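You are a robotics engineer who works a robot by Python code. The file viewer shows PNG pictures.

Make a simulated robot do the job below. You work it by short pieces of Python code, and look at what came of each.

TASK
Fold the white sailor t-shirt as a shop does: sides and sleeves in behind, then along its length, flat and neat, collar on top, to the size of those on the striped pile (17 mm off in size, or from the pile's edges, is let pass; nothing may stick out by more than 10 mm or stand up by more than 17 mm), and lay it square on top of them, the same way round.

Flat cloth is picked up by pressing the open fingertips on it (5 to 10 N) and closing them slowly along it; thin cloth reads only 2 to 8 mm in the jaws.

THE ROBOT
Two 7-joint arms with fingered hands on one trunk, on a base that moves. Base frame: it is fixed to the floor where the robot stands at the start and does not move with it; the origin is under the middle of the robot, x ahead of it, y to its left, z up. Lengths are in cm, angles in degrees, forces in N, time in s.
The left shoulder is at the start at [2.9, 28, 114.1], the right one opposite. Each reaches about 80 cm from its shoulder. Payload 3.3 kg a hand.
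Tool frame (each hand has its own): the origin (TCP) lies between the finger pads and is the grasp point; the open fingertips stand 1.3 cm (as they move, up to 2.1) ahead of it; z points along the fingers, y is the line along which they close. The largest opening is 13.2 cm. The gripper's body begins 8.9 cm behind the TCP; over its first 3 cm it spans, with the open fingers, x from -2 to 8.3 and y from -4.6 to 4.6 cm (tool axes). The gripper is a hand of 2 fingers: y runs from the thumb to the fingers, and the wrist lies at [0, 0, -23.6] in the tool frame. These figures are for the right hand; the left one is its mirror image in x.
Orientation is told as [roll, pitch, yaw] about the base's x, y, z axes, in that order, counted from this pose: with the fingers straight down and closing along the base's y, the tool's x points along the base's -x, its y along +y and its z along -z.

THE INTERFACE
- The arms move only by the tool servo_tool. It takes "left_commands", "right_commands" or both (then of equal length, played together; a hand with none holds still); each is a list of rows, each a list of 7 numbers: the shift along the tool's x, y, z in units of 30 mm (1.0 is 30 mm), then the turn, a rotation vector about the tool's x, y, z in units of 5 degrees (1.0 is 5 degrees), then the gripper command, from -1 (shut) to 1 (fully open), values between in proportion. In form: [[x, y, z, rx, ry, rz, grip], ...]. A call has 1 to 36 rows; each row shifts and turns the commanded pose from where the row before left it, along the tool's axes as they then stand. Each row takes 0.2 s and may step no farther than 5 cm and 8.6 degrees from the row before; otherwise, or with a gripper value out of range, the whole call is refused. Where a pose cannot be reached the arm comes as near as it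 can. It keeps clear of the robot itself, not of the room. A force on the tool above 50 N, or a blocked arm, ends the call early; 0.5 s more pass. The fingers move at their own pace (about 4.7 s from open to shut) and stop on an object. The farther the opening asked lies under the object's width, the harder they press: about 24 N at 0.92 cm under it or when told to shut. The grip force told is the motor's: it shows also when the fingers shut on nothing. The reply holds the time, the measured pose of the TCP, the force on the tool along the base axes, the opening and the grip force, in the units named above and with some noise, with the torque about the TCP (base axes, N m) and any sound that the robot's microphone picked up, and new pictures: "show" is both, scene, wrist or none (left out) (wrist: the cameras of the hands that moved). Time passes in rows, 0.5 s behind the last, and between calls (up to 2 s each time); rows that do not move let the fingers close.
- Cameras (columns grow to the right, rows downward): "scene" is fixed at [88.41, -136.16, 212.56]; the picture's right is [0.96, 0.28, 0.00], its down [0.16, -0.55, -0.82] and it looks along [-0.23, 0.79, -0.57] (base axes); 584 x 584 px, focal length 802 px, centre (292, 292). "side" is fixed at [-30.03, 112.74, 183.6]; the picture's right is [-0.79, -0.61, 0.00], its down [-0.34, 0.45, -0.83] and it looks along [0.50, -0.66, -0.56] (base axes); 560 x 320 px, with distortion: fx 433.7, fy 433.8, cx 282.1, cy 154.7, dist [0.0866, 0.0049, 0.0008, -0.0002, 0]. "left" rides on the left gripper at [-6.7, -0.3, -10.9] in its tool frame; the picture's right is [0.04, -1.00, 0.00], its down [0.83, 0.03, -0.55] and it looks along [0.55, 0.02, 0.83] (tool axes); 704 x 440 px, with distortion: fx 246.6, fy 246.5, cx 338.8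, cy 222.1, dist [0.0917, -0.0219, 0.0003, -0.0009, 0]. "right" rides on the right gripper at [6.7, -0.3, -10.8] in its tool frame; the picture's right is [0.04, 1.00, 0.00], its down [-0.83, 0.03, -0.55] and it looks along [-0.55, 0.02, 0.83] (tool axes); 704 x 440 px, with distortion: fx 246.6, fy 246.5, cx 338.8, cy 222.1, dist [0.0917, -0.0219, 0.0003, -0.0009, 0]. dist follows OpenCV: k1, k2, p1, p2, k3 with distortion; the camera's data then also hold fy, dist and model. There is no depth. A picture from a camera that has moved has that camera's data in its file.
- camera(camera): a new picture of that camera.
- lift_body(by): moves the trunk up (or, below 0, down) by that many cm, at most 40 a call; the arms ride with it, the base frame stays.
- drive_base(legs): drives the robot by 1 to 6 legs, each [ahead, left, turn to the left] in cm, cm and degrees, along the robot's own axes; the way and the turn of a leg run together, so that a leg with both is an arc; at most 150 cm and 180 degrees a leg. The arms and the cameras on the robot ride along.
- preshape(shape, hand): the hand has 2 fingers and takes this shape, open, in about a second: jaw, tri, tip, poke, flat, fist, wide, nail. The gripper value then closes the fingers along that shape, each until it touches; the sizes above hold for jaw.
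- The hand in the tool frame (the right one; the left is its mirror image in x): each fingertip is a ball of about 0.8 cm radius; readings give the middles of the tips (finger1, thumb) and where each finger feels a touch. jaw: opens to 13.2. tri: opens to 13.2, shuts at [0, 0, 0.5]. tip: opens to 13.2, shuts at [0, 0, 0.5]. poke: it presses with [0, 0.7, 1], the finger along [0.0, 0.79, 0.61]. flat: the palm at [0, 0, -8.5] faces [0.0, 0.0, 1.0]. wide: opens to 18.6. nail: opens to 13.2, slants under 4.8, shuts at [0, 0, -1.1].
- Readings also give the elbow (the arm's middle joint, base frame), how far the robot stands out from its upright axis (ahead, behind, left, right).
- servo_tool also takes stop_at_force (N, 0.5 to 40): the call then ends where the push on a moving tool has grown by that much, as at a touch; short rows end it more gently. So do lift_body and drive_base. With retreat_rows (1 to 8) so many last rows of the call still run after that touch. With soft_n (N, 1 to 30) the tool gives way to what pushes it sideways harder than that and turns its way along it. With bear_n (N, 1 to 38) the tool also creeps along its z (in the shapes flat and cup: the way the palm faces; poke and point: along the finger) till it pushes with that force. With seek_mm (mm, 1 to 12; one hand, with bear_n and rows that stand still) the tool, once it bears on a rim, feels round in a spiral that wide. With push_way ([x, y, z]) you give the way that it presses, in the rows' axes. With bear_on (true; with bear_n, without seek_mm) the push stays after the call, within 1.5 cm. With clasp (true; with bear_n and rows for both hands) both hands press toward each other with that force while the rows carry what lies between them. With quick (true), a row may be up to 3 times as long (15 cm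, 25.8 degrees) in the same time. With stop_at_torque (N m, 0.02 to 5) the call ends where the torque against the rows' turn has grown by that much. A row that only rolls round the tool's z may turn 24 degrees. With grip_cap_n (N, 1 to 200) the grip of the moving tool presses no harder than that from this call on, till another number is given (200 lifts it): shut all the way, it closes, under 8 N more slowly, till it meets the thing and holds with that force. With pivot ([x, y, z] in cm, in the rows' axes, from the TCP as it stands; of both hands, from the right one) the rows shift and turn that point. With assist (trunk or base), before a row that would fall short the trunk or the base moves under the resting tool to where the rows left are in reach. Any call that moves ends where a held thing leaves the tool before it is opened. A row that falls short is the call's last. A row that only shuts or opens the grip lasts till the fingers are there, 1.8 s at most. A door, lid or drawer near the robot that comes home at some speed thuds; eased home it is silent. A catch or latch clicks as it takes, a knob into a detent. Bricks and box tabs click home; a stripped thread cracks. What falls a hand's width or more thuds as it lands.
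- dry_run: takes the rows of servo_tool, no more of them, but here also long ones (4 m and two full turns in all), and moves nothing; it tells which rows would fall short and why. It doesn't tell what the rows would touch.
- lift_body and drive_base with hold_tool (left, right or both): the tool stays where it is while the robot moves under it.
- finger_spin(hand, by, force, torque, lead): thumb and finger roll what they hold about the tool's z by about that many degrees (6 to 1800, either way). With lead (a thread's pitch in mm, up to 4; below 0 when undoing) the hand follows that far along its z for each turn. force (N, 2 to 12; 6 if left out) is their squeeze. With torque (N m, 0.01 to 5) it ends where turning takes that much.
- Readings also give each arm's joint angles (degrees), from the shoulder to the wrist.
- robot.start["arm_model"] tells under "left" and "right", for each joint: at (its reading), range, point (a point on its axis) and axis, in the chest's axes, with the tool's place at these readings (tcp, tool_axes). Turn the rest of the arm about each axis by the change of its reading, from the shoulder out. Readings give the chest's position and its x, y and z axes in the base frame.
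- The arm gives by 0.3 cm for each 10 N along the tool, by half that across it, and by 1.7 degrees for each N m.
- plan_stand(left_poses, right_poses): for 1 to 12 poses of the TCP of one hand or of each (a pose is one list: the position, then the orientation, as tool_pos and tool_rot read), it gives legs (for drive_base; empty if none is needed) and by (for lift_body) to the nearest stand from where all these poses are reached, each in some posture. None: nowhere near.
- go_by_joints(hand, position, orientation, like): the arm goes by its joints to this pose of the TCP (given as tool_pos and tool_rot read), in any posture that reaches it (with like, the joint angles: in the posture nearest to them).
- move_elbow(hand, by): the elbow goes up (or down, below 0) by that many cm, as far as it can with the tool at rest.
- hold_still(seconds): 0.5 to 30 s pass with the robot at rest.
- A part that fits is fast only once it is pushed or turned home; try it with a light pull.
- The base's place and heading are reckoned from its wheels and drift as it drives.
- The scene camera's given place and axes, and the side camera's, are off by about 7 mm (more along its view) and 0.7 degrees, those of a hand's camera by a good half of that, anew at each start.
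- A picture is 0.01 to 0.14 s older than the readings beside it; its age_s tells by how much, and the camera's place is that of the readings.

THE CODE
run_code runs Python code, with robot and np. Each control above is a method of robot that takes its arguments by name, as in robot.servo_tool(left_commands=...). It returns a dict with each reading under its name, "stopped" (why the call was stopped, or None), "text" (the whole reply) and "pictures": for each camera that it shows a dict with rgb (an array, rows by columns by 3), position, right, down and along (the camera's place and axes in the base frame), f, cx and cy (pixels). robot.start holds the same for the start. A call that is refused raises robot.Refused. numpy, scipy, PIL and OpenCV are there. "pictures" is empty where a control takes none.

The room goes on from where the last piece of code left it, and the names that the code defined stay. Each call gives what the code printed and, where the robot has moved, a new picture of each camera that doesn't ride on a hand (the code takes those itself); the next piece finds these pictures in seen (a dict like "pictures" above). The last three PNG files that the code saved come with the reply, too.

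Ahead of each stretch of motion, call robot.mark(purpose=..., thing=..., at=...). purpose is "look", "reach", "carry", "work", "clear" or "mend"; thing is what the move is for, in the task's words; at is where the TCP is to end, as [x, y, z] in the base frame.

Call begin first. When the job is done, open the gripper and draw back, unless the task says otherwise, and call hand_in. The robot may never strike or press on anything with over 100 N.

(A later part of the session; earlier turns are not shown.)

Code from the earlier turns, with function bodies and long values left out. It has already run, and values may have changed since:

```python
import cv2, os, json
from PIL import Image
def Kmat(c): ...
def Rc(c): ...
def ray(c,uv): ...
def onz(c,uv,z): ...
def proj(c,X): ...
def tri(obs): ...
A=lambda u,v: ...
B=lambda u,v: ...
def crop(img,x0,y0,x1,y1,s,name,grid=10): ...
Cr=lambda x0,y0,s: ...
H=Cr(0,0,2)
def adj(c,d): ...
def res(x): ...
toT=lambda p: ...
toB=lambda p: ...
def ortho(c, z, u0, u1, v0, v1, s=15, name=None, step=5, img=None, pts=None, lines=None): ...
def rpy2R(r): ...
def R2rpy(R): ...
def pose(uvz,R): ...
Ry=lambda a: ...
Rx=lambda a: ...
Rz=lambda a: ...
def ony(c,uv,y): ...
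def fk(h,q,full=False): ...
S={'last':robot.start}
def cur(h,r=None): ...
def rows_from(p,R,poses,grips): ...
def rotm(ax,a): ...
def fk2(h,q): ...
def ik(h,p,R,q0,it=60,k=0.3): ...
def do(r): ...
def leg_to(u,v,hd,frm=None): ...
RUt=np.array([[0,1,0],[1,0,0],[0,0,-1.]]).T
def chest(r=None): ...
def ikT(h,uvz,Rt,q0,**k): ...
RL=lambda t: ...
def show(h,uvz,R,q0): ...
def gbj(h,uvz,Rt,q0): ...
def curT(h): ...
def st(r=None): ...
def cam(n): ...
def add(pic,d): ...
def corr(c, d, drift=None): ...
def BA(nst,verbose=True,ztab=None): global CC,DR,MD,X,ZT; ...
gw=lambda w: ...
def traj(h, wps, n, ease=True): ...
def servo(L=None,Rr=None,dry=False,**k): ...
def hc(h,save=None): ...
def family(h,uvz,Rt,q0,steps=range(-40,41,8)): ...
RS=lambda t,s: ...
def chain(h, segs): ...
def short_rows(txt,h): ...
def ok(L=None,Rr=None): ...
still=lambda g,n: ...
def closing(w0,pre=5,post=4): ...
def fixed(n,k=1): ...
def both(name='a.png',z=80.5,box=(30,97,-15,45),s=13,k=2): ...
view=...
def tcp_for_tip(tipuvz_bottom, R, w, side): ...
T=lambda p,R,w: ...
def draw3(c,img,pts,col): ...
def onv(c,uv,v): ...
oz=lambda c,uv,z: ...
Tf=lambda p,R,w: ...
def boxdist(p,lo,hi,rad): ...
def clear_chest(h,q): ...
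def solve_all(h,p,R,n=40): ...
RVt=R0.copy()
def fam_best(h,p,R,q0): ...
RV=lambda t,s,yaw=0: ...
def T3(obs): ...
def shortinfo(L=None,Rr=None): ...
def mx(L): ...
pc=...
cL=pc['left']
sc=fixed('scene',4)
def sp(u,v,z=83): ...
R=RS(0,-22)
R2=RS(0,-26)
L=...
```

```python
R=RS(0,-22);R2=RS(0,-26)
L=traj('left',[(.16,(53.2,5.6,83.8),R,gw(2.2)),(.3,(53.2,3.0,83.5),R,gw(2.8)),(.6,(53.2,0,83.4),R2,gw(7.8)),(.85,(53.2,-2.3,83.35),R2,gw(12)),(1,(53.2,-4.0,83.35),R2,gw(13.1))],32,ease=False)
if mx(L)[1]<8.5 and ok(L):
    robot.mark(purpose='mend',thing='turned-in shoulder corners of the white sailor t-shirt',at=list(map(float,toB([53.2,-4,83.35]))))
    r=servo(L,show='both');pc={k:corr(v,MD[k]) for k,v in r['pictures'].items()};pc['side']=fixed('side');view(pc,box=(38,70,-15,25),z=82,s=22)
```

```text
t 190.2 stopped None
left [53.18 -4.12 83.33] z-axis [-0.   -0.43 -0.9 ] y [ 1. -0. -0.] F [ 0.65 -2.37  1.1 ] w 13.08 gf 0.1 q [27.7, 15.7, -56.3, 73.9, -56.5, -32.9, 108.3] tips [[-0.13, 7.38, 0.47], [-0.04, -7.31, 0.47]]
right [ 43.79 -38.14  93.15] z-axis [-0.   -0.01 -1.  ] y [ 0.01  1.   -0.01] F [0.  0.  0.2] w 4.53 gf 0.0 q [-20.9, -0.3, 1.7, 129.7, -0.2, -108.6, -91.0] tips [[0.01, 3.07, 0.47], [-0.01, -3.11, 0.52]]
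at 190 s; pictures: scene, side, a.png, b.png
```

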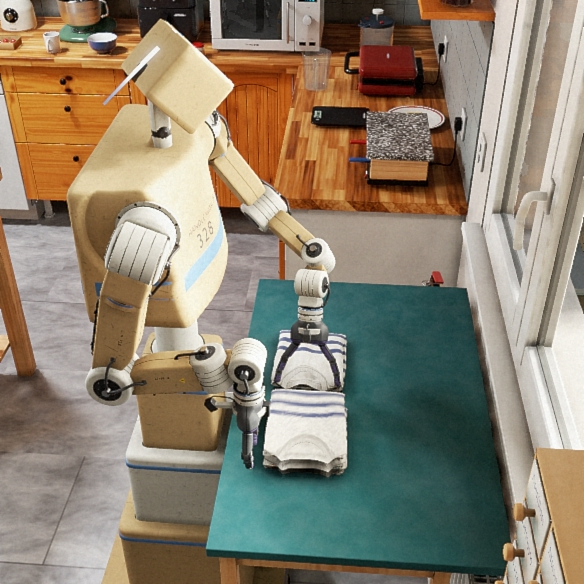

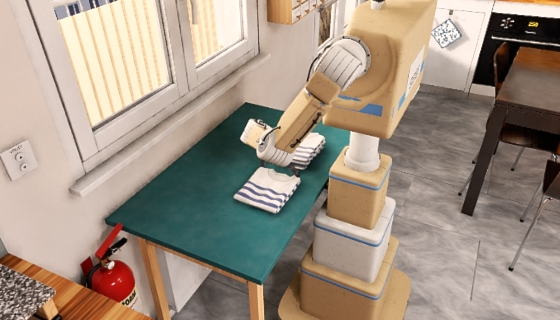

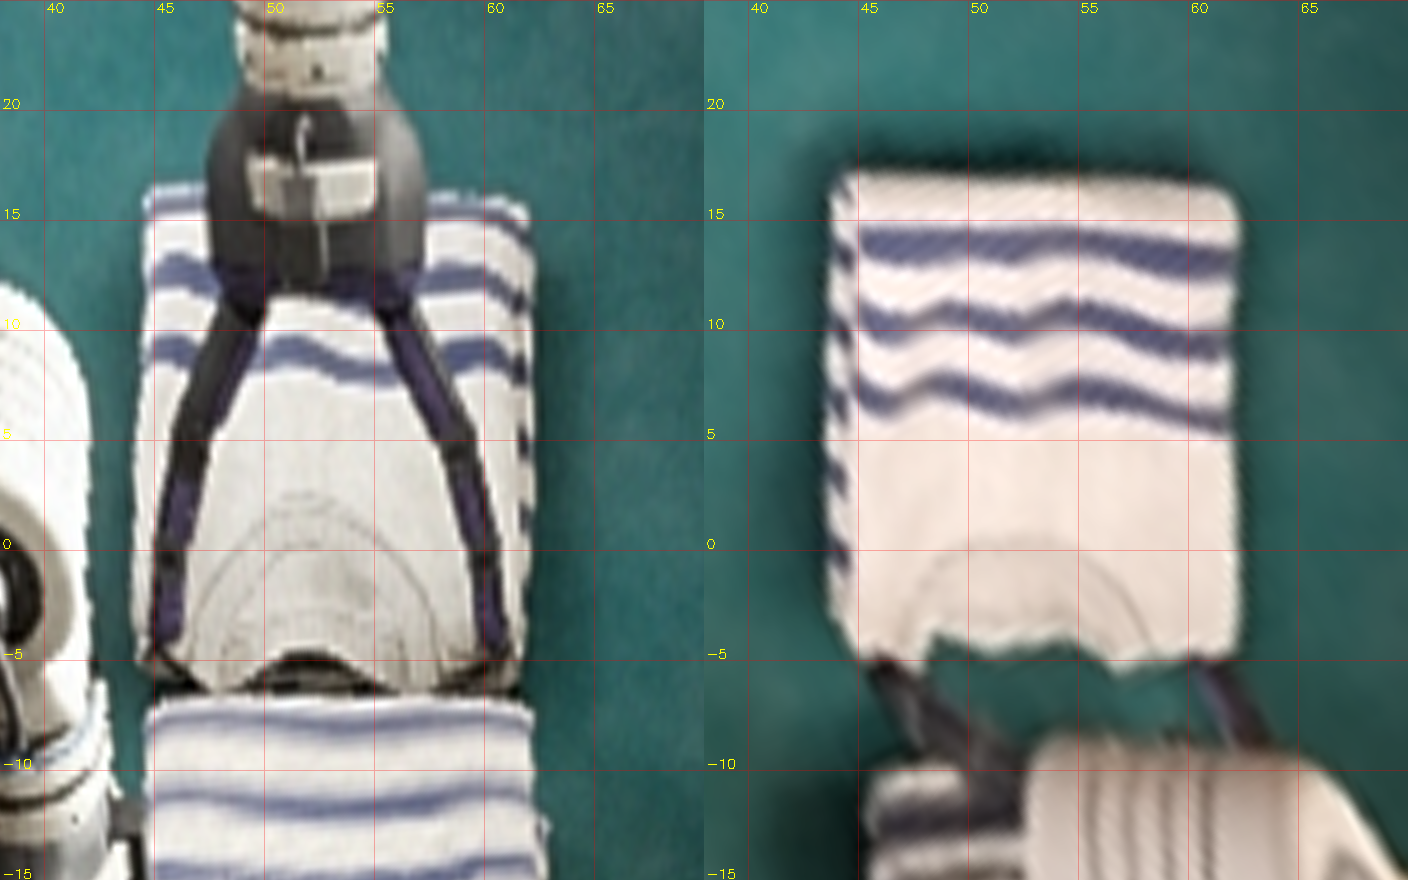

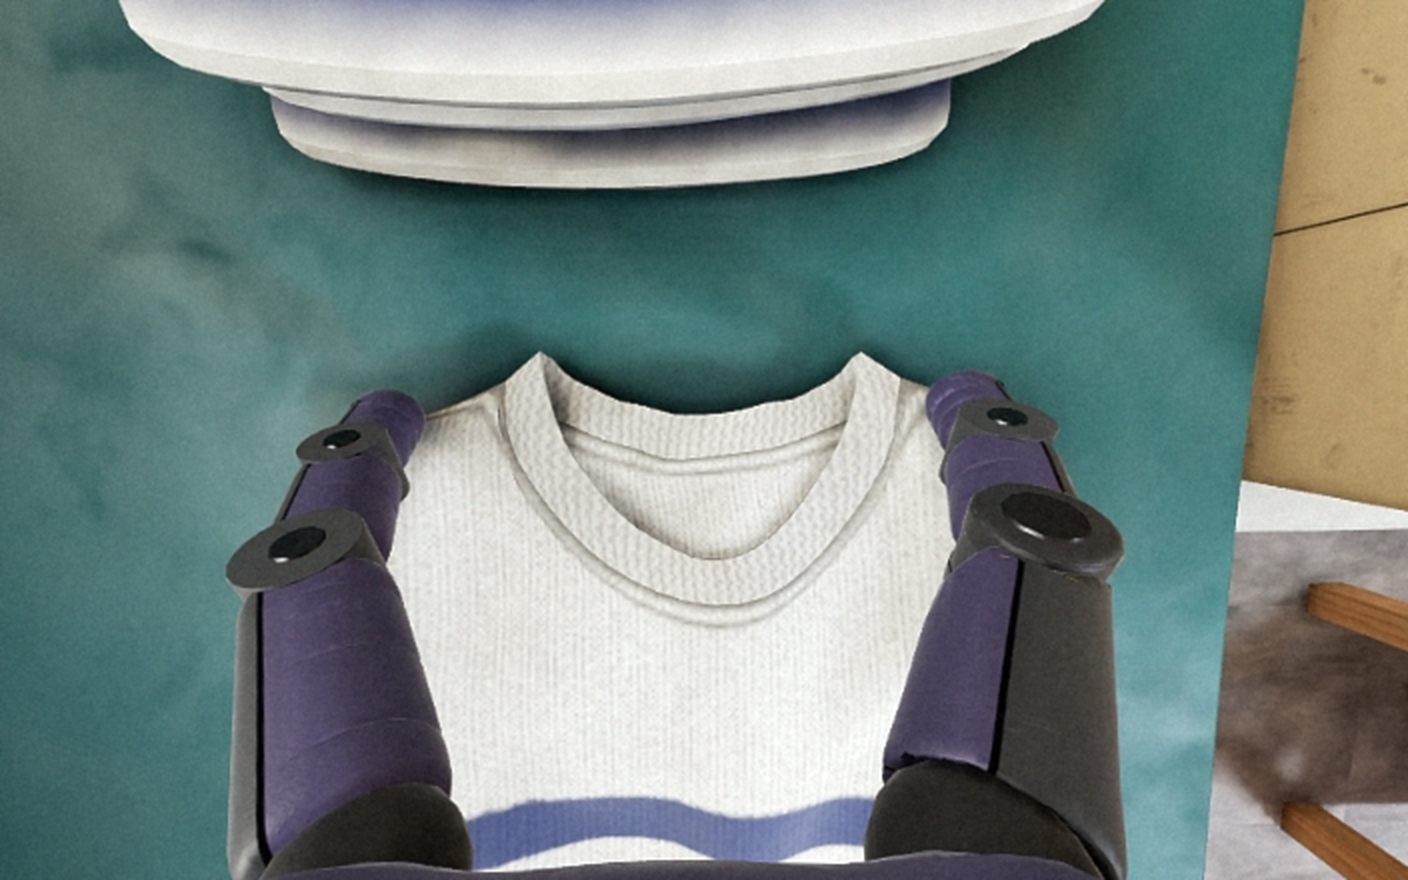

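```python
import re
def pairtest(dv,dz,t,sl,sr,vl=14.3,vr=0.95,z=82.2,u=53.2):
    L=chain('left',[((53.2,0,90),RS(0,-22)),((u,vl+dv+6,z+dz+5),RV(t,-sl)),((u,vl+dv+2.5,z+dz),RV(t,-sl)),((u,vl+dv,z+dz),RV(t,-sl))])
    Rr=chain('right',[((48,-32,94),RV(t,0)),((u,vr+dv-6,z+dz+5),RV(t,sr)),((u,vr+dv-2.5,z+dz),RV(t,sr)),((u,vr+dv,z+dz),RV(t,sr))])
    for r_ in L: r_[6]=gw(4.5)
    return shortinfo(L,Rr)
dv=-9.4-7.6
for dz in (0,4,8,12):
    for t in (0,8,15):
        print(dz,t,pairtest(dv,dz,t,8,4)[:330])
```

```text
0 0 left hand would fall short: row 2, 3 (row 2: joint 5, 7 at its end (1 is at the shoulder); short by 1.8 cm and 42.0 degrees; another posture of the arm reaches the last pose; with assist the robot looks for a place from which the 
0 8 ok
0 15 ok
4 0 left hand would fall short: row 2, 3, 4 (row 2: joint 5, 7 at its end (1 is at the shoulder); short by 2.1 cm and 51.0 degrees; another posture of the arm reaches the last pose; with assist the robot looks for a place from which t
4 8 left hand would fall short: row 2, 3 (row 2: joint 5, 7 at its end (1 is at the shoulder); short by 1.9 cm and 47.0 degrees; another posture of the arm reaches the last pose; with assist the robot looks for a place from which the 
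4 15 left hand would fall short: row 2 (row 2: joint 5, 7 at its end (1 is at the shoulder); short by 1.4 cm and 33.0 degrees; another posture of the arm reaches the last pose; with assist the robot looks for a place from which the row
8 0 left hand would fall short: row 2, 3, 4 (row 2: joint 5, 7 at its end (1 is at the shoulder); short by 4.0 cm and 58.0 degrees; another posture of the arm reaches the last pose; with assist the robot looks for a place from which t
8 8 left hand would fall short: row 2, 3, 4 (row 2: joint 5, 7 at its end (1 is at the shoulder); short by 3.8 cm and 54.0 degrees; another posture of the arm reaches the last pose; with assist the robot looks for a place from which t
8 15 left hand would fall short: row 2, 3 (row 2: joint 5, 7 at its end (1 is at the shoulder); short by 3.5 cm and 49.0 degrees; another posture of the arm reaches the last pose; with assist the robot looks for a place from which the 
12 0 left hand would fall short: row 2, 3, 4 (row 2: joint 5, 7 at its end (1 is at the shoulder); short by 6.7 cm and 62.0 degrees; another posture of the arm reaches the last pose; with assist the robot looks for a place from which t | right hand would fall short: row 2 (row 2: joint 6 at its end (1 is at the shoulder); short by 9.
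12 8 left hand would fall short: row 2, 3, 4 (row 2: joint 5, 7 at its end (1 is at the shoulder); short by 6.5 cm and 58.0 degrees; another posture of the arm reaches the last pose; with assist the robot looks for a place from which t
12 15 left hand would fall short: row 2, 3, 4 (row 2: joint 5, 7 at its end (1 is at the shoulder); short by 6.1 cm and 56.0 degrees; another posture of the arm reaches the last pose; with assist the robot looks for a place from which t
at 190 s; pictures: scene, side
```

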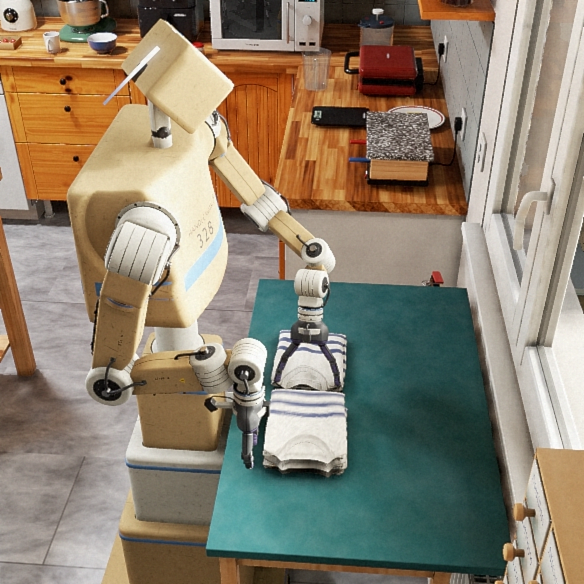

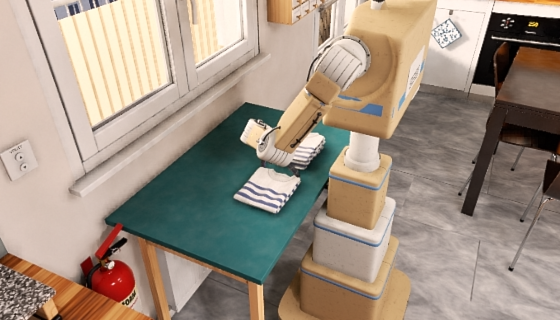

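```python
RVL=lambda t,s:Rx(s)@Ry(-t)@Rz(180)@RVt
def pairtest2(RL,dz,t,sl,sr,vl=14.3,vr=0.95,z=82.2,u=53.2,dv=-17.0):
    L=chain('left',[((53.2,-2,88),RS(0,-26)),((u,4,90),RL(t,-20)),((u,vl+dv+4,z+6),RL(t,-sl)),((u,vl+dv+2.5,z),RL(t,-sl)),((u,vl+dv,z),RL(t,-sl)),((u,vl+dv,z+dz),RL(t,-sl))])
    Rr=chain('right',[((46,-34,93),RV(t/2,0)),((50,-28,93),RV(t,0)),((u,vr+dv-4,z+6),RV(t,sr)),((u,vr+dv-2.5,z),RV(t,sr)),((u,vr+dv,z),RV(t,sr)),((u,vr+dv,z+dz),RV(t,sr))])
    return re.sub(r'another posture.*?(\||$)',r'\1',shortinfo(L,Rr))
for nm,RL in(('RV',RV),('RVL',RVL)):
  for dz in (3,6,11):
    for t in (4,8,12):
        print(nm,dz,t,pairtest2(RL,dz,t,8,4)[:330])
```

```text
RV 3 4 left hand would fall short: row 2, 3 (row 2: joint 5, 7 at its end (1 is at the shoulder); short by 2.2 cm and 31.0 degrees; 
RV 3 8 left hand would fall short: row 2, 3 (row 2: joint 5, 7 at its end (1 is at the shoulder); short by 1.8 cm and 24.0 degrees; 
RV 3 12 left hand would fall short: row 2 (row 2: joint 5, 7 at its end (1 is at the shoulder); short by 0.9 cm and 11.0 degrees; 
RV 6 4 left hand would fall short: row 2, 3 (row 2: joint 5, 7 at its end (1 is at the shoulder); short by 2.2 cm and 31.0 degrees; 
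RV 6 8 left hand would fall short: row 2, 3 (row 2: joint 5, 7 at its end (1 is at the shoulder); short by 1.8 cm and 24.0 degrees; 
RV 6 12 left hand would fall short: row 2 (row 2: joint 5, 7 at its end (1 is at the shoulder); short by 0.9 cm and 11.0 degrees; 
RV 11 4 left hand would fall short: row 2, 3, 6 (row 2: joint 5, 7 at its end (1 is at the shoulder); short by 2.2 cm and 31.0 degrees; 
RV 11 8 left hand would fall short: row 2, 3, 6 (row 2: joint 5, 7 at its end (1 is at the shoulder); short by 1.8 cm and 24.0 degrees; 
RV 11 12 left hand would fall short: row 2 (row 2: joint 5, 7 at its end (1 is at the shoulder); short by 0.9 cm and 11.0 degrees; 
RVL 3 4 ok
RVL 3 8 ok
RVL 3 12 ok
RVL 6 4 ok
RVL 6 8 ok
RVL 6 12 ok
RVL 11 4 ok
RVL 11 8 ok
RVL 11 12 ok
at 190 s; pictures: scene, side
```

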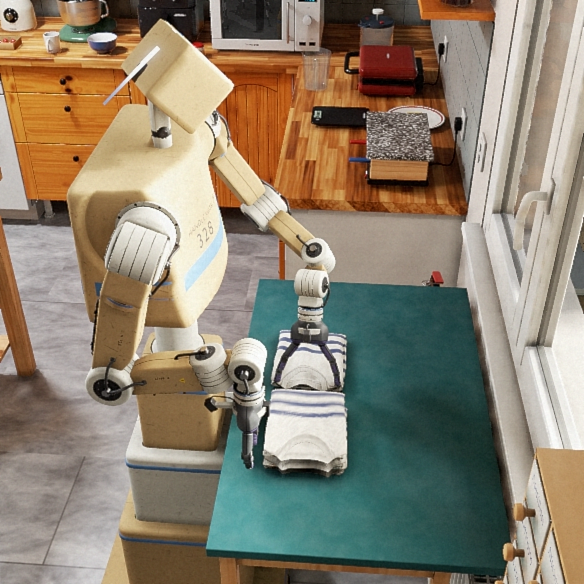

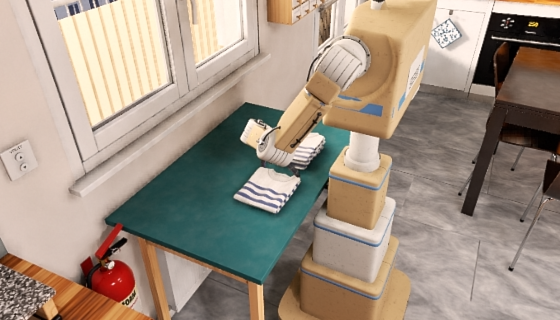

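```python
L=traj('left',[(.2,(53.2,-2.8,88),RS(0,-26),gw(11)),(.7,(53.2,2,91),Rx(-14)@Ry(-4)@Rz(-60)@RUt,gw(6.5)),(1,(53.2,1.3,91),RVL(6,-8),gw(5))],26,ease=False)
Rr=traj('right',[(.5,(49,-29,93),RV(4,1),gw(4.5)),(1,(53.2,-19.6,91),RV(6,4),gw(4.5))],26)
print(np.round(Rz(-90)@RUt,2),np.round(RVL(0,0),2))
print(mx(L),mx(Rr),shortinfo(L,Rr))
if mx(L)[1]<8.5 and ok(L,Rr):
    robot.mark(purpose='reach',thing='two ends of the folded white sailor t-shirt',at=list(map(float,toB([53.2,15,82]))))
    r=servo(L,Rr)
    if not r['stopped']:
        lg=leg_to(23.1,7.4,0);print(lg)
        r=do(robot.drive_base(legs=[lg]));st(r);print(r['robot x, y, heading'],toT(list(r['robot x, y, heading'][:2])+[0]))
        pc={'scene':fixed('scene',3),'side':fixed('side',3),'left':hc('left'),'right':hc('right')}
        view(pc,box=(38,70,-15,25),z=82,s=22)
```

```text
[[ 1.  0.  0.]
 [ 0. -1.  0.]
 [ 0.  0. -1.]] [[ 1. -0.  0.]
 [-0. -1.  0.]
 [ 0.  0. -1.]]
(1.12, 6.32) (1.27, 0.46) ok
t 195.8 stopped None
left [53.17  1.43 90.93] z-axis [ 0.1  -0.14 -0.98] y [-0.   -0.99  0.14] F [-0.84 -2.69  2.2 ] w 5.07 gf 0.1 q [55.3, 20.0, -88.0, 99.8, -73.3, -37.5, 71.0] tips [[-0.03, 3.28, 0.52], [0.01, -3.36, 0.5]]
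right [ 53.28 -19.57  91.04] z-axis [ 0.1   0.07 -0.99] y [0.   1.   0.07] F [0.25 0.25 0.  ] w 4.53 gf 0.0 q [0.3, -2.0, -29.1, 104.4, -7.3, -98.2, -53.6] tips [[0.01, 3.07, 0.47], [-0.01, -3.11, 0.52]]
[-0.02766115125464707, 16.895856447564196, 1.7763568394002505e-15]
t 197.7 stopped None
left [53.31 18.29 90.95] z-axis [ 0.1  -0.14 -0.98] y [-0.   -0.99  0.15] F [-1.31 -2.49  2.4 ] w 5.07 gf 0.1 q [55.3, 20.0, -87.9, 99.8, -73.3, -37.4, 71.0] tips [[-0.03, 3.28, 0.52], [0.01, -3.36, 0.5]]
right [53.36 -2.73 91.02] z-axis [ 0.1   0.07 -0.99] y [0.   1.   0.07] F [-0.39  0.08 -0.1 ] w 4.53 gf 0.1 q [0.5, -2.0, -29.3, 104.1, -7.3, -98.3, -53.5] tips [[0.01, 3.07, 0.47], [-0.01, -3.11, 0.52]]
[21.1, 12.04, 11.5] [23.05  7.67  0.  ]
at 198 s; pictures: scene, side, a.png, b.png, c.png
```

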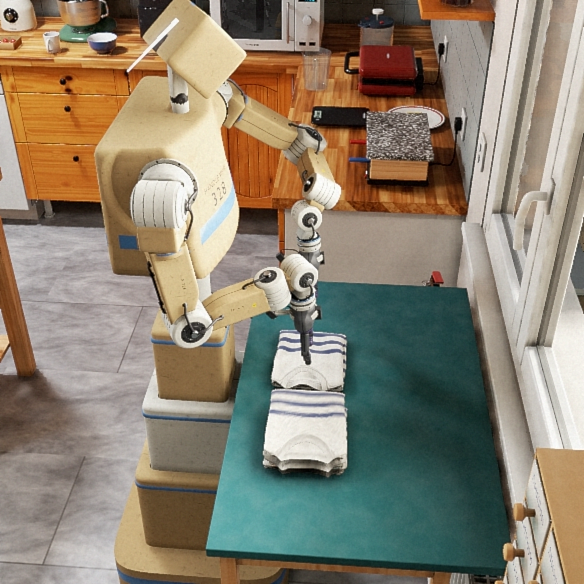

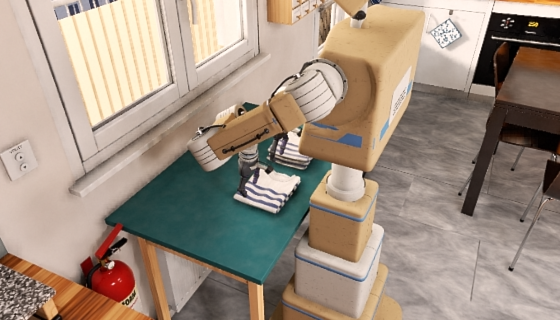

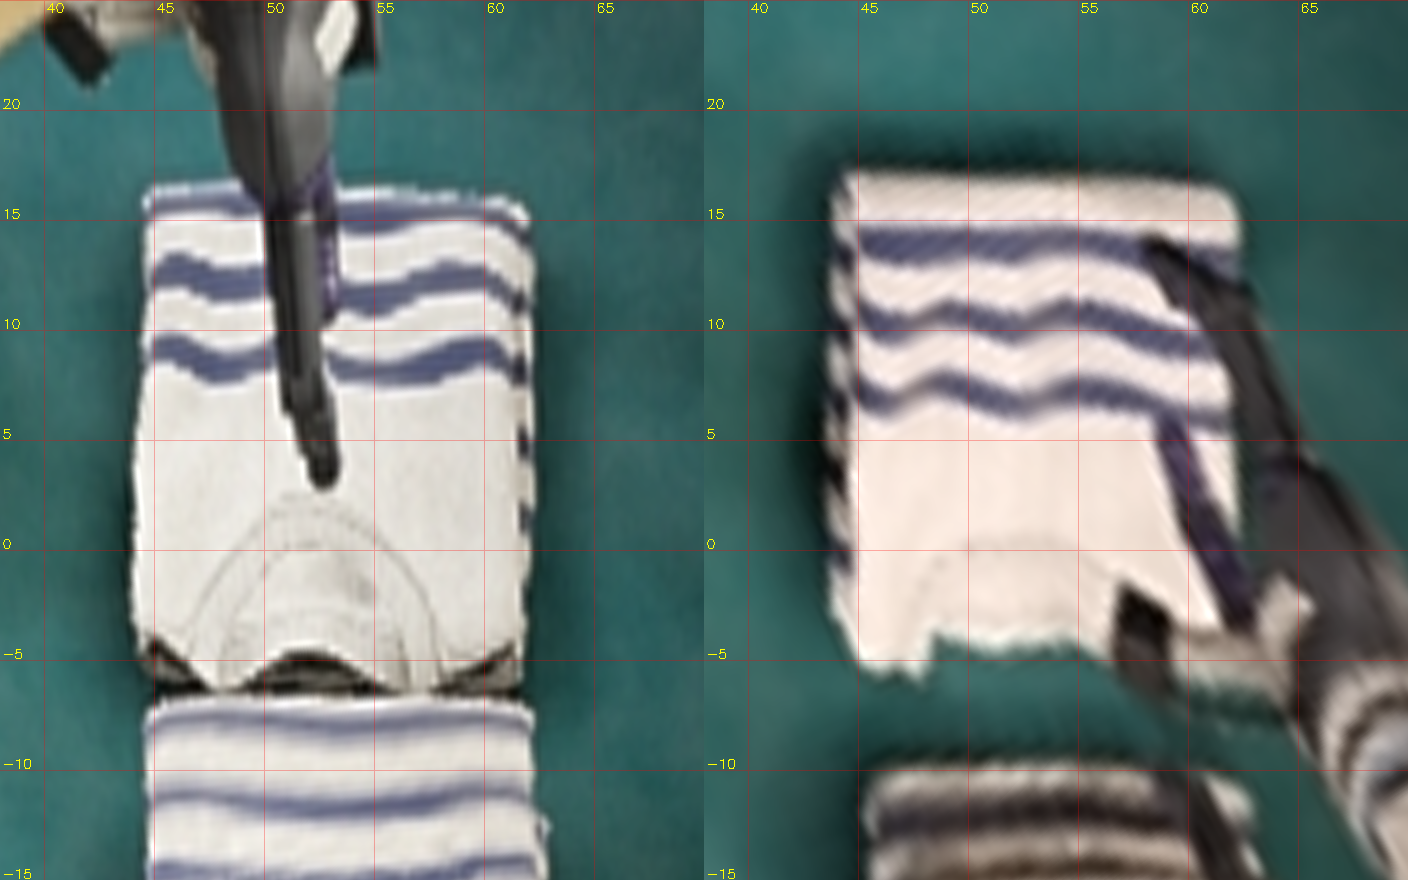

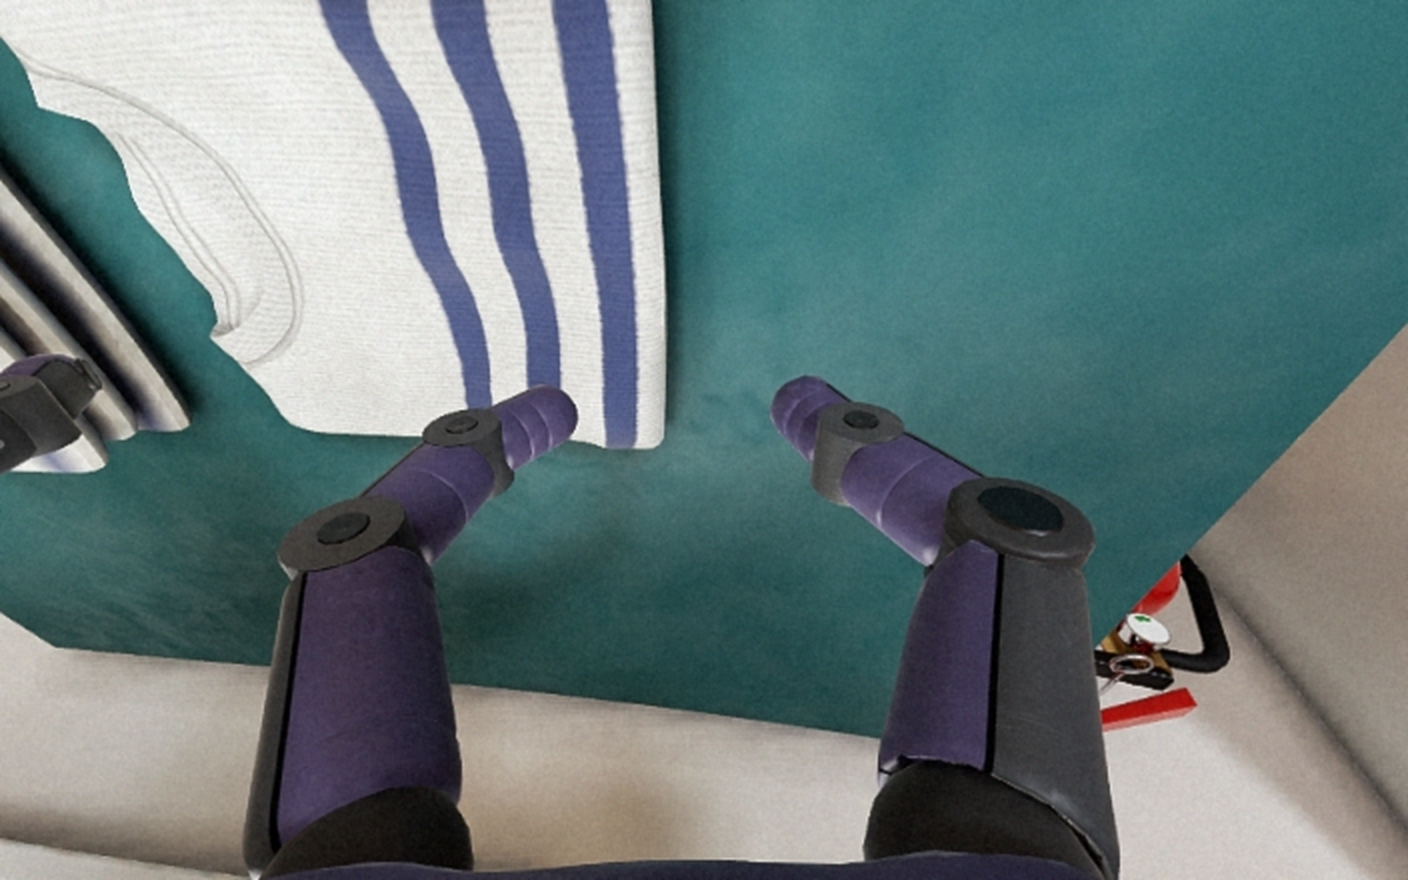

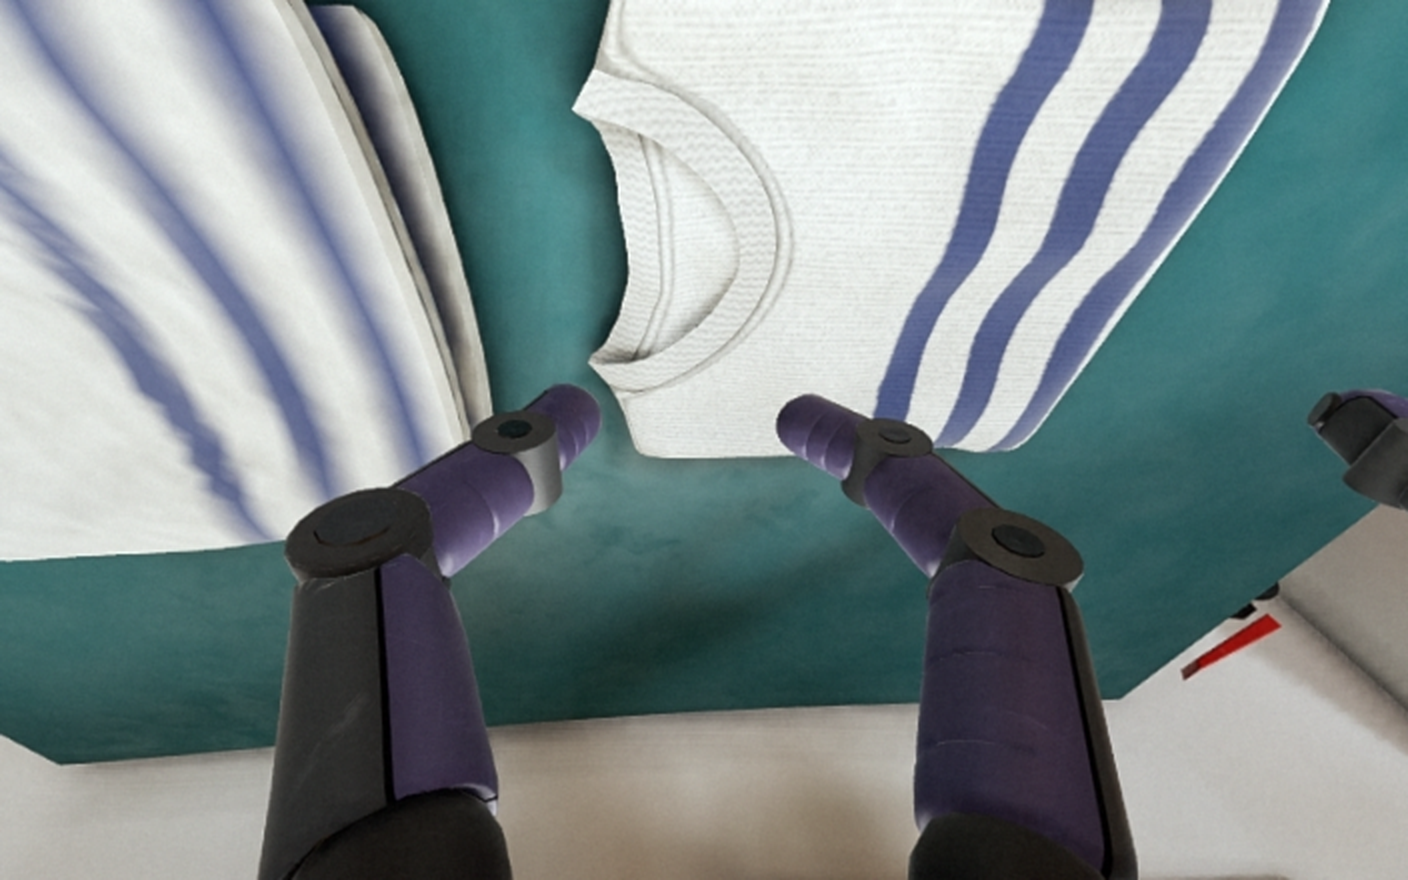

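```python
cL=pc['left'];cR=pc['right'];sc=pc['scene'];sd=pc['side']
P0=dict(pc)
print('near collar tip',T3([(cL,H(37,106)),(cR,H(573,108))]))
print('far collar tip',T3([(cL,H(212,336)),(cR,H(588,361))]))
print('far shoulder',T3([(cL,H(290,425)),(cR,H(638,453))]))
a=ortho(cL,82.7,40,66,-10,20,26,step=2);b=ortho(cR,82.7,40,66,-10,20,26,step=2)
Image.fromarray(np.hstack([a,b])).save('a.png')
# heights along the stripe edges
def edgeprof(c,z,u,v0,v1):
    vs=np.arange(v0,v1,.05);px=proj(c,toB(np.c_[np.full(len(vs),u),vs,np.full(len(vs),z)]))
    im=c['rgb'].astype('f4');val=cv2.remap(im,px[:,0].astype('f4')[None],px[:,1].astype('f4')[None],cv2.INTER_LINEAR)[0]
    return vs,val
def blue(val): return np.clip((val[:,2]-val[:,0])/(val.sum(1)+1)*6,0,1)
for u in np.arange(49,61,1.0):
    out=[]
    for (v0,v1) in((5.5,9.8),(9.6,13.2)):
        best=[]
        for z in np.arange(81,85,.1):
            _,a_=edgeprof(cL,z,u,v0,v1);_,b_=edgeprof(cR,z,u,v0,v1)
            ga=a_[:,0];gb=b_[:,0]
            best.append((np.corrcoef(ga,gb)[0,1],z))
        out.append(np.round(max(best),2))
    print(u,out)
```

```text
near collar tip (array([47.89, -5.97, 81.74]), [0.08, 0.08])
far collar tip (array([57.23, -6.36, 81.1 ]), [0.11, 0.11])
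far shoulder (array([61.82, -4.17, 82.16]), [0.07, 0.07])
49.0 [array([ 0.98, 82.3 ]), array([ 0.97, 82.5 ])]
50.0 [array([ 0.99, 82.6 ]), array([ 0.97, 82.7 ])]
51.0 [array([ 0.99, 82.9 ]), array([ 0.98, 82.9 ])]
52.0 [array([ 0.99, 82.9 ]), array([ 0.97, 84.8 ])]
53.0 [array([ 0.98, 82.6 ]), array([ 0.98, 82.5 ])]
54.0 [array([ 0.97, 82.3 ]), array([ 0.98, 82.2 ])]
55.0 [array([ 0.95, 82.2 ]), array([ 1. , 82.2])]
56.0 [array([ 0.96, 82.3 ]), array([ 0.98, 82.4 ])]
57.0 [array([ 0.99, 82.4 ]), array([ 0.98, 82.8 ])]
58.0 [array([ 0.95, 82.7 ]), array([ 0.96, 83.  ])]
59.0 [array([-0.14, 84.7 ]), array([ 0.61, 82.7 ])]
60.0 [array([ 0.73, 81.  ]), array([ 0.61, 82.6 ])]
at 198 s; pictures: a.png
```

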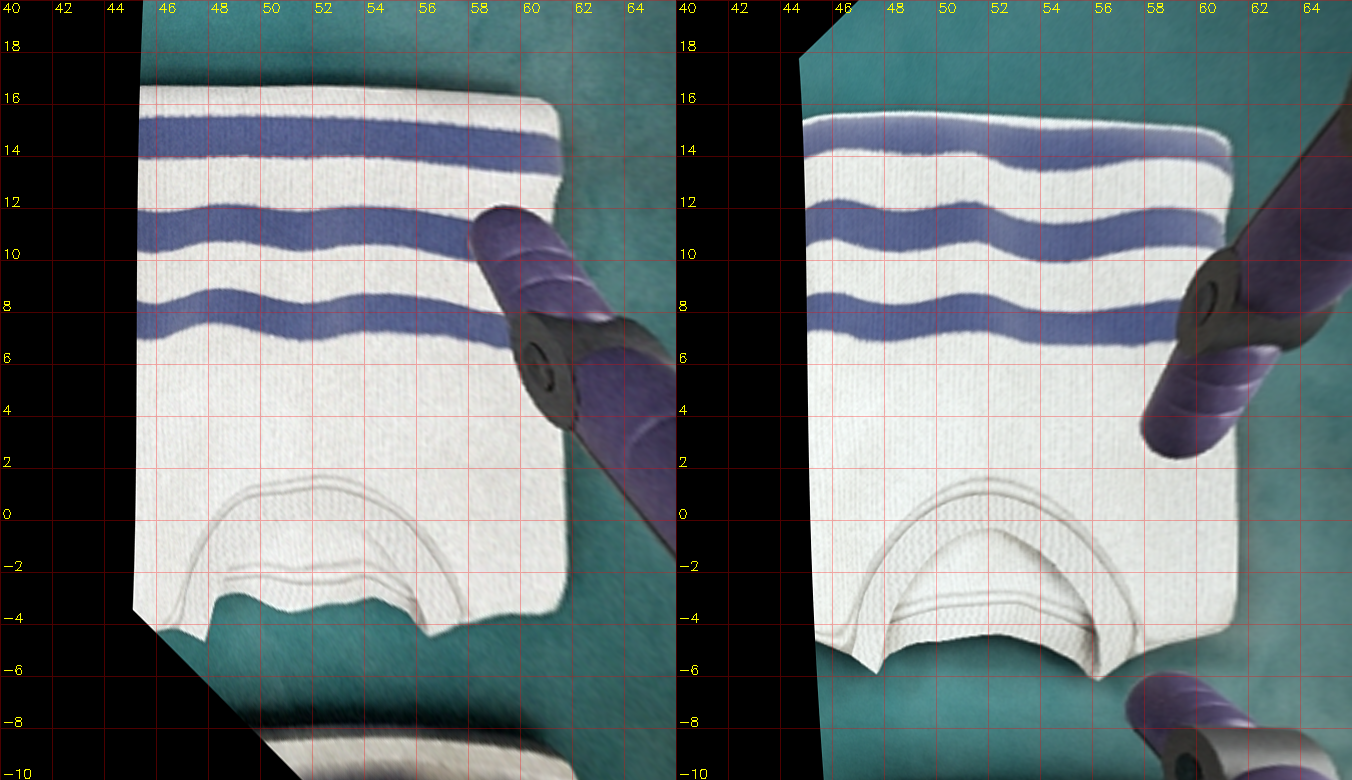

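```python
def tst(t,sl,sr,sl2,sr2,vl=13.6,vr=1.6):
    L=chain('left',[((53,15,82.3),RVL(t,-sl)),((53,vl,82.0),RVL(t,-sl2)),((53,vl,86),RVL(t,-sl2)),((53.9,vl,93),RVL(t,-sl2))])
    Rr=chain('right',[((53,-.1,82.1),RV(t,sr)),((53,vr,81.8),RV(t,sr2)),((53,vr,86),RV(t,sr2)),((53.9,vr,93),RV(t,sr2))])
    return re.sub(r'another posture.*?(\||$)',r'\1',shortinfo(L,Rr))
for t in(2,5,8):
    for a in((4.5,2,4.5,2),(4.5,2,7,5),(4.5,2,10,8)):
        print(t,a,tst(t,*a))
```

```text
2 (4.5, 2, 4.5, 2) ok
2 (4.5, 2, 7, 5) ok
2 (4.5, 2, 10, 8) ok
5 (4.5, 2, 4.5, 2) ok
5 (4.5, 2, 7, 5) ok
5 (4.5, 2, 10, 8) ok
8 (4.5, 2, 4.5, 2) ok
8 (4.5, 2, 7, 5) ok
8 (4.5, 2, 10, 8) ok
at 198 s; pictures: scene, side
```

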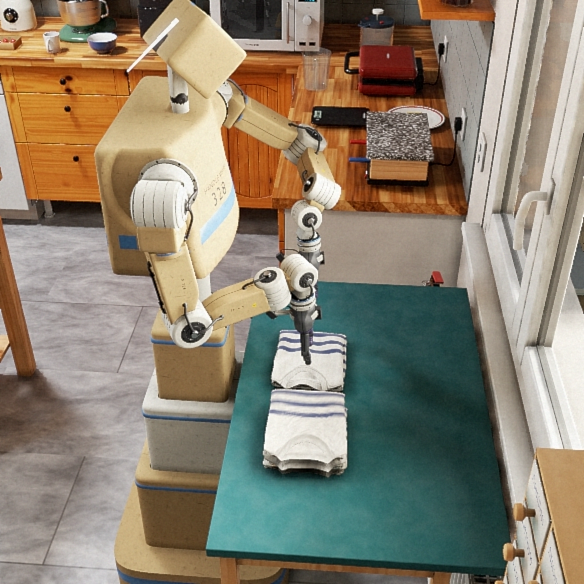

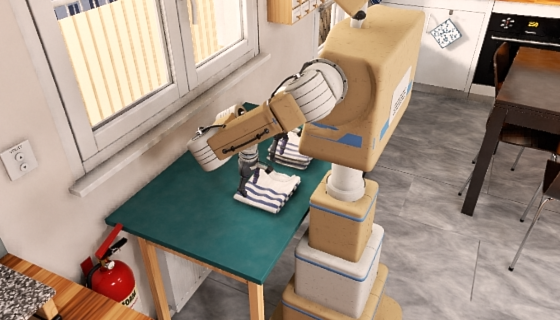

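```python
tt=4
L=traj('left',[(.6,(53.0,15.3,85.5),RVL(tt,-5),gw(4.4)),(1,(53.0,15.1,82.9),RVL(tt,-4.5),gw(4.4))],12)+still(gw(4.4),2)
Rr=traj('right',[(.6,(53.0,-0.3,85.5),RV(tt,2.5),gw(4.5)),(1,(53.0,-0.1,82.7),RV(tt,2),gw(4.5))],12)+still(gw(4.5),2)
if ok(L,Rr):
    r0=servo(L,Rr,show='wrist');pc={k:corr(v,MD[k]) for k,v in r0['pictures'].items()};view(pc)
    for h in('left','right'):print(h,toT(r0[h+'_force']),toT(r0[h+'_ft_torque']))
```

```text
t 200.5 stopped None
left [53.03 14.98 82.87] z-axis [ 0.07 -0.08 -0.99] y [-0.   -1.    0.08] F [-1.18 -2.31  2.7 ] w 4.44 gf 0.1 q [50.3, 7.7, -95.6, 74.6, -59.6, -35.9, 57.4] tips [[0.0, 2.98, 0.57], [0.01, -3.05, 0.5]]
right [53.   -0.18 82.7 ] z-axis [ 0.07  0.04 -1.  ] y [0.   1.   0.04] F [-0.2   0.04  0.5 ] w 4.53 gf 0.1 q [5.5, -2.3, -37.1, 81.5, -5.4, -82.5, -47.2] tips [[0.01, 3.07, 0.47], [-0.01, -3.11, 0.52]]
left_mean force [-0.41, -2.58, 2.92]
right_mean force [-0.01, 0.04, 0.55]
left [-1.18 -2.31  2.7 ] [ 0.43 -0.12  0.11]
right [-0.2   0.04  0.5 ] [ 0.   -0.03  0.01]
at 201 s; pictures: scene, side, b.png, c.png
```

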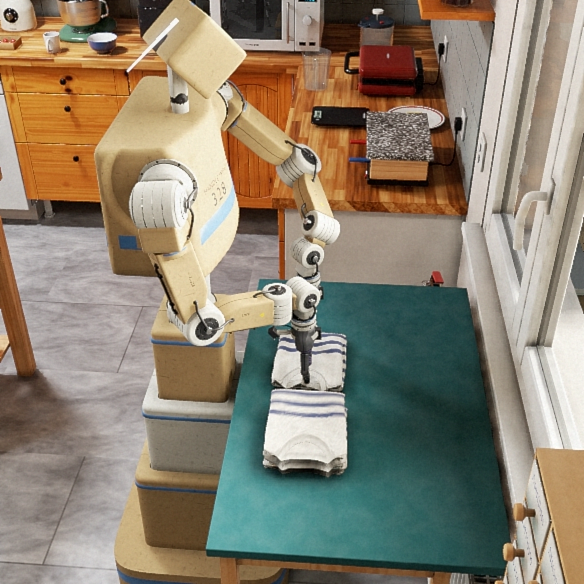

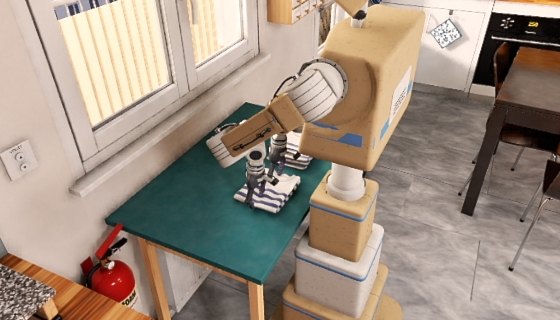

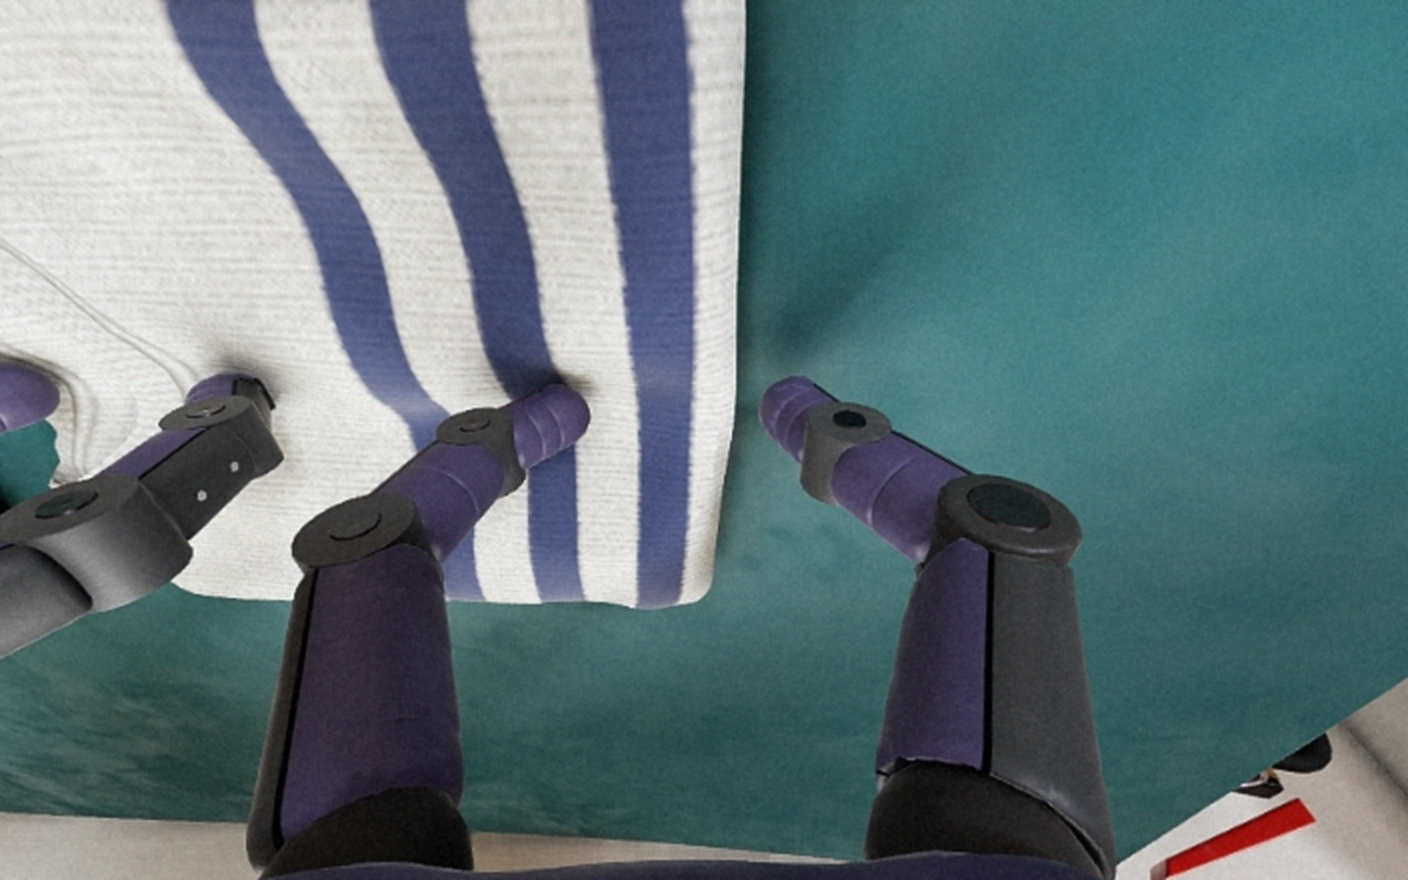

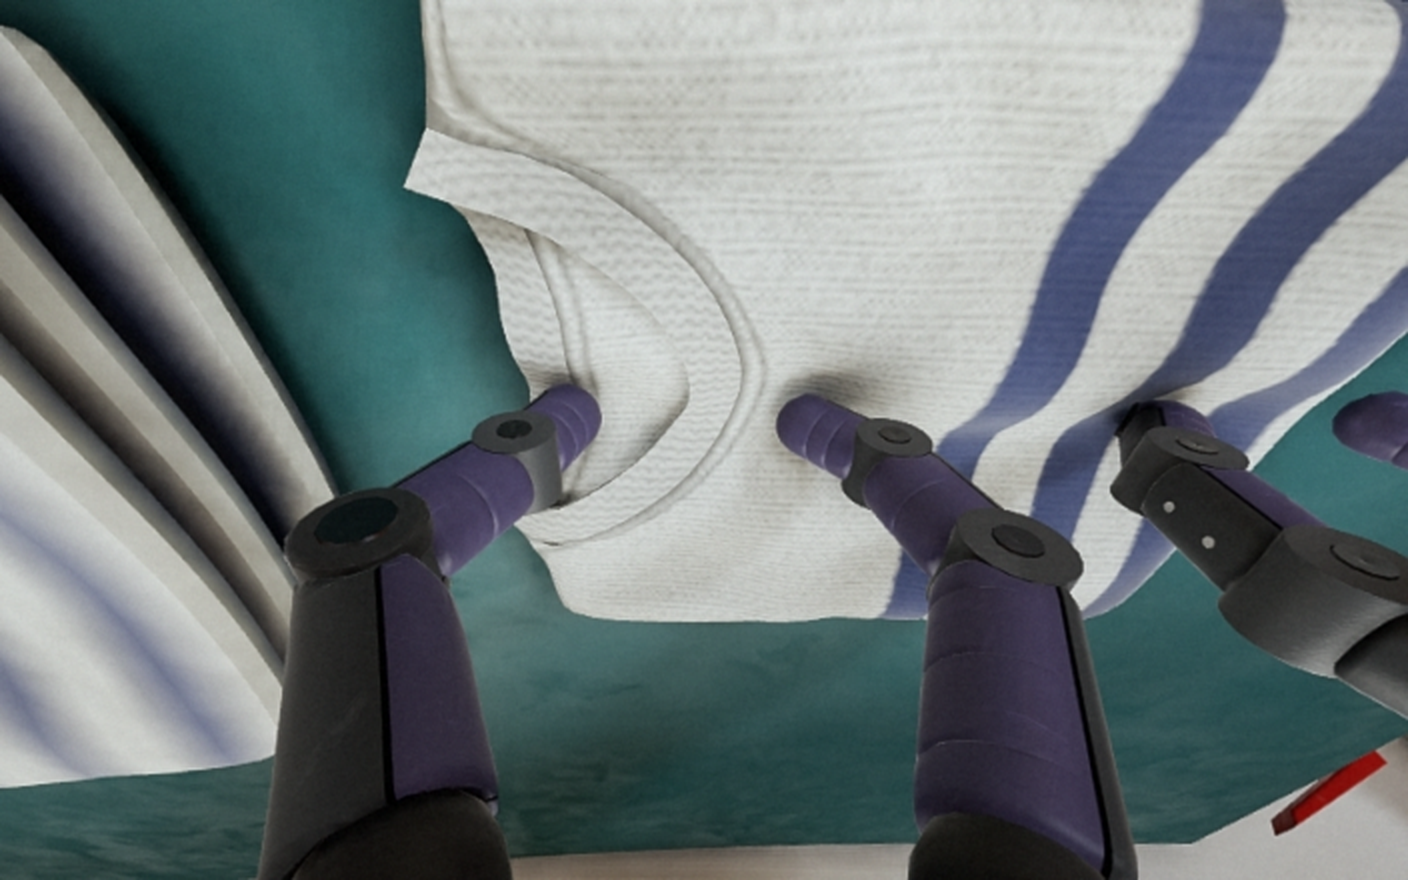

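```python
r1=servo(still(gw(4.4),8),still(gw(4.5),8),bear_n=8,show='wrist');pc={k:corr(v,MD[k]) for k,v in r1['pictures'].items()};view(pc)
for h in('left','right'):print(h,'dF',toT(r1[h+'_force'])-toT(r0[h+'_force']),'dT',toT(r1[h+'_ft_torque'])-toT(r0[h+'_ft_torque']))
def tips(h):
    p,R=curT(h);return [np.round(p+R@np.array(t),2) for t in S['last'][h+'_fingertips']]
print(tips('left'),tips('right'))
```

```text
t 202.6 stopped None
left [53.04 14.94 82.14] z-axis [ 0.07 -0.08 -0.99] y [-0.   -1.    0.08] F [-1.1  -2.43  2.7 ] w 4.44 gf 0.1 q [49.7, 7.2, -96.1, 72.6, -57.8, -35.4, 55.7] tips [[0.0, 2.98, 0.57], [0.01, -3.05, 0.5]]
right [53.07 -0.09 81.94] z-axis [ 0.07  0.04 -1.  ] y [0.   1.   0.04] F [-1.31  0.06  6.3 ] w 4.56 gf 0.1 q [5.9, -2.5, -37.2, 79.3, -5.5, -80.5, -47.2] tips [[0.03, 2.96, 0.43], [-0.03, -3.08, 0.39]]
left_mean force [-0.52, -2.62, 2.67]
right_mean force [-0.84, -0.23, 3.92]
left dF [ 0.08 -0.12  0.  ] dT [0.01 0.02 0.  ]
right dF [-1.12  0.02  5.8 ] dT [0.21 0.07 0.04]
[array([53.07, 11.92, 81.81]), array([53.1 , 17.94, 81.4 ])] [array([53.07,  2.89, 81.64]), array([53.13, -3.15, 81.42])]
at 203 s; pictures: scene, side, b.png, c.png
```

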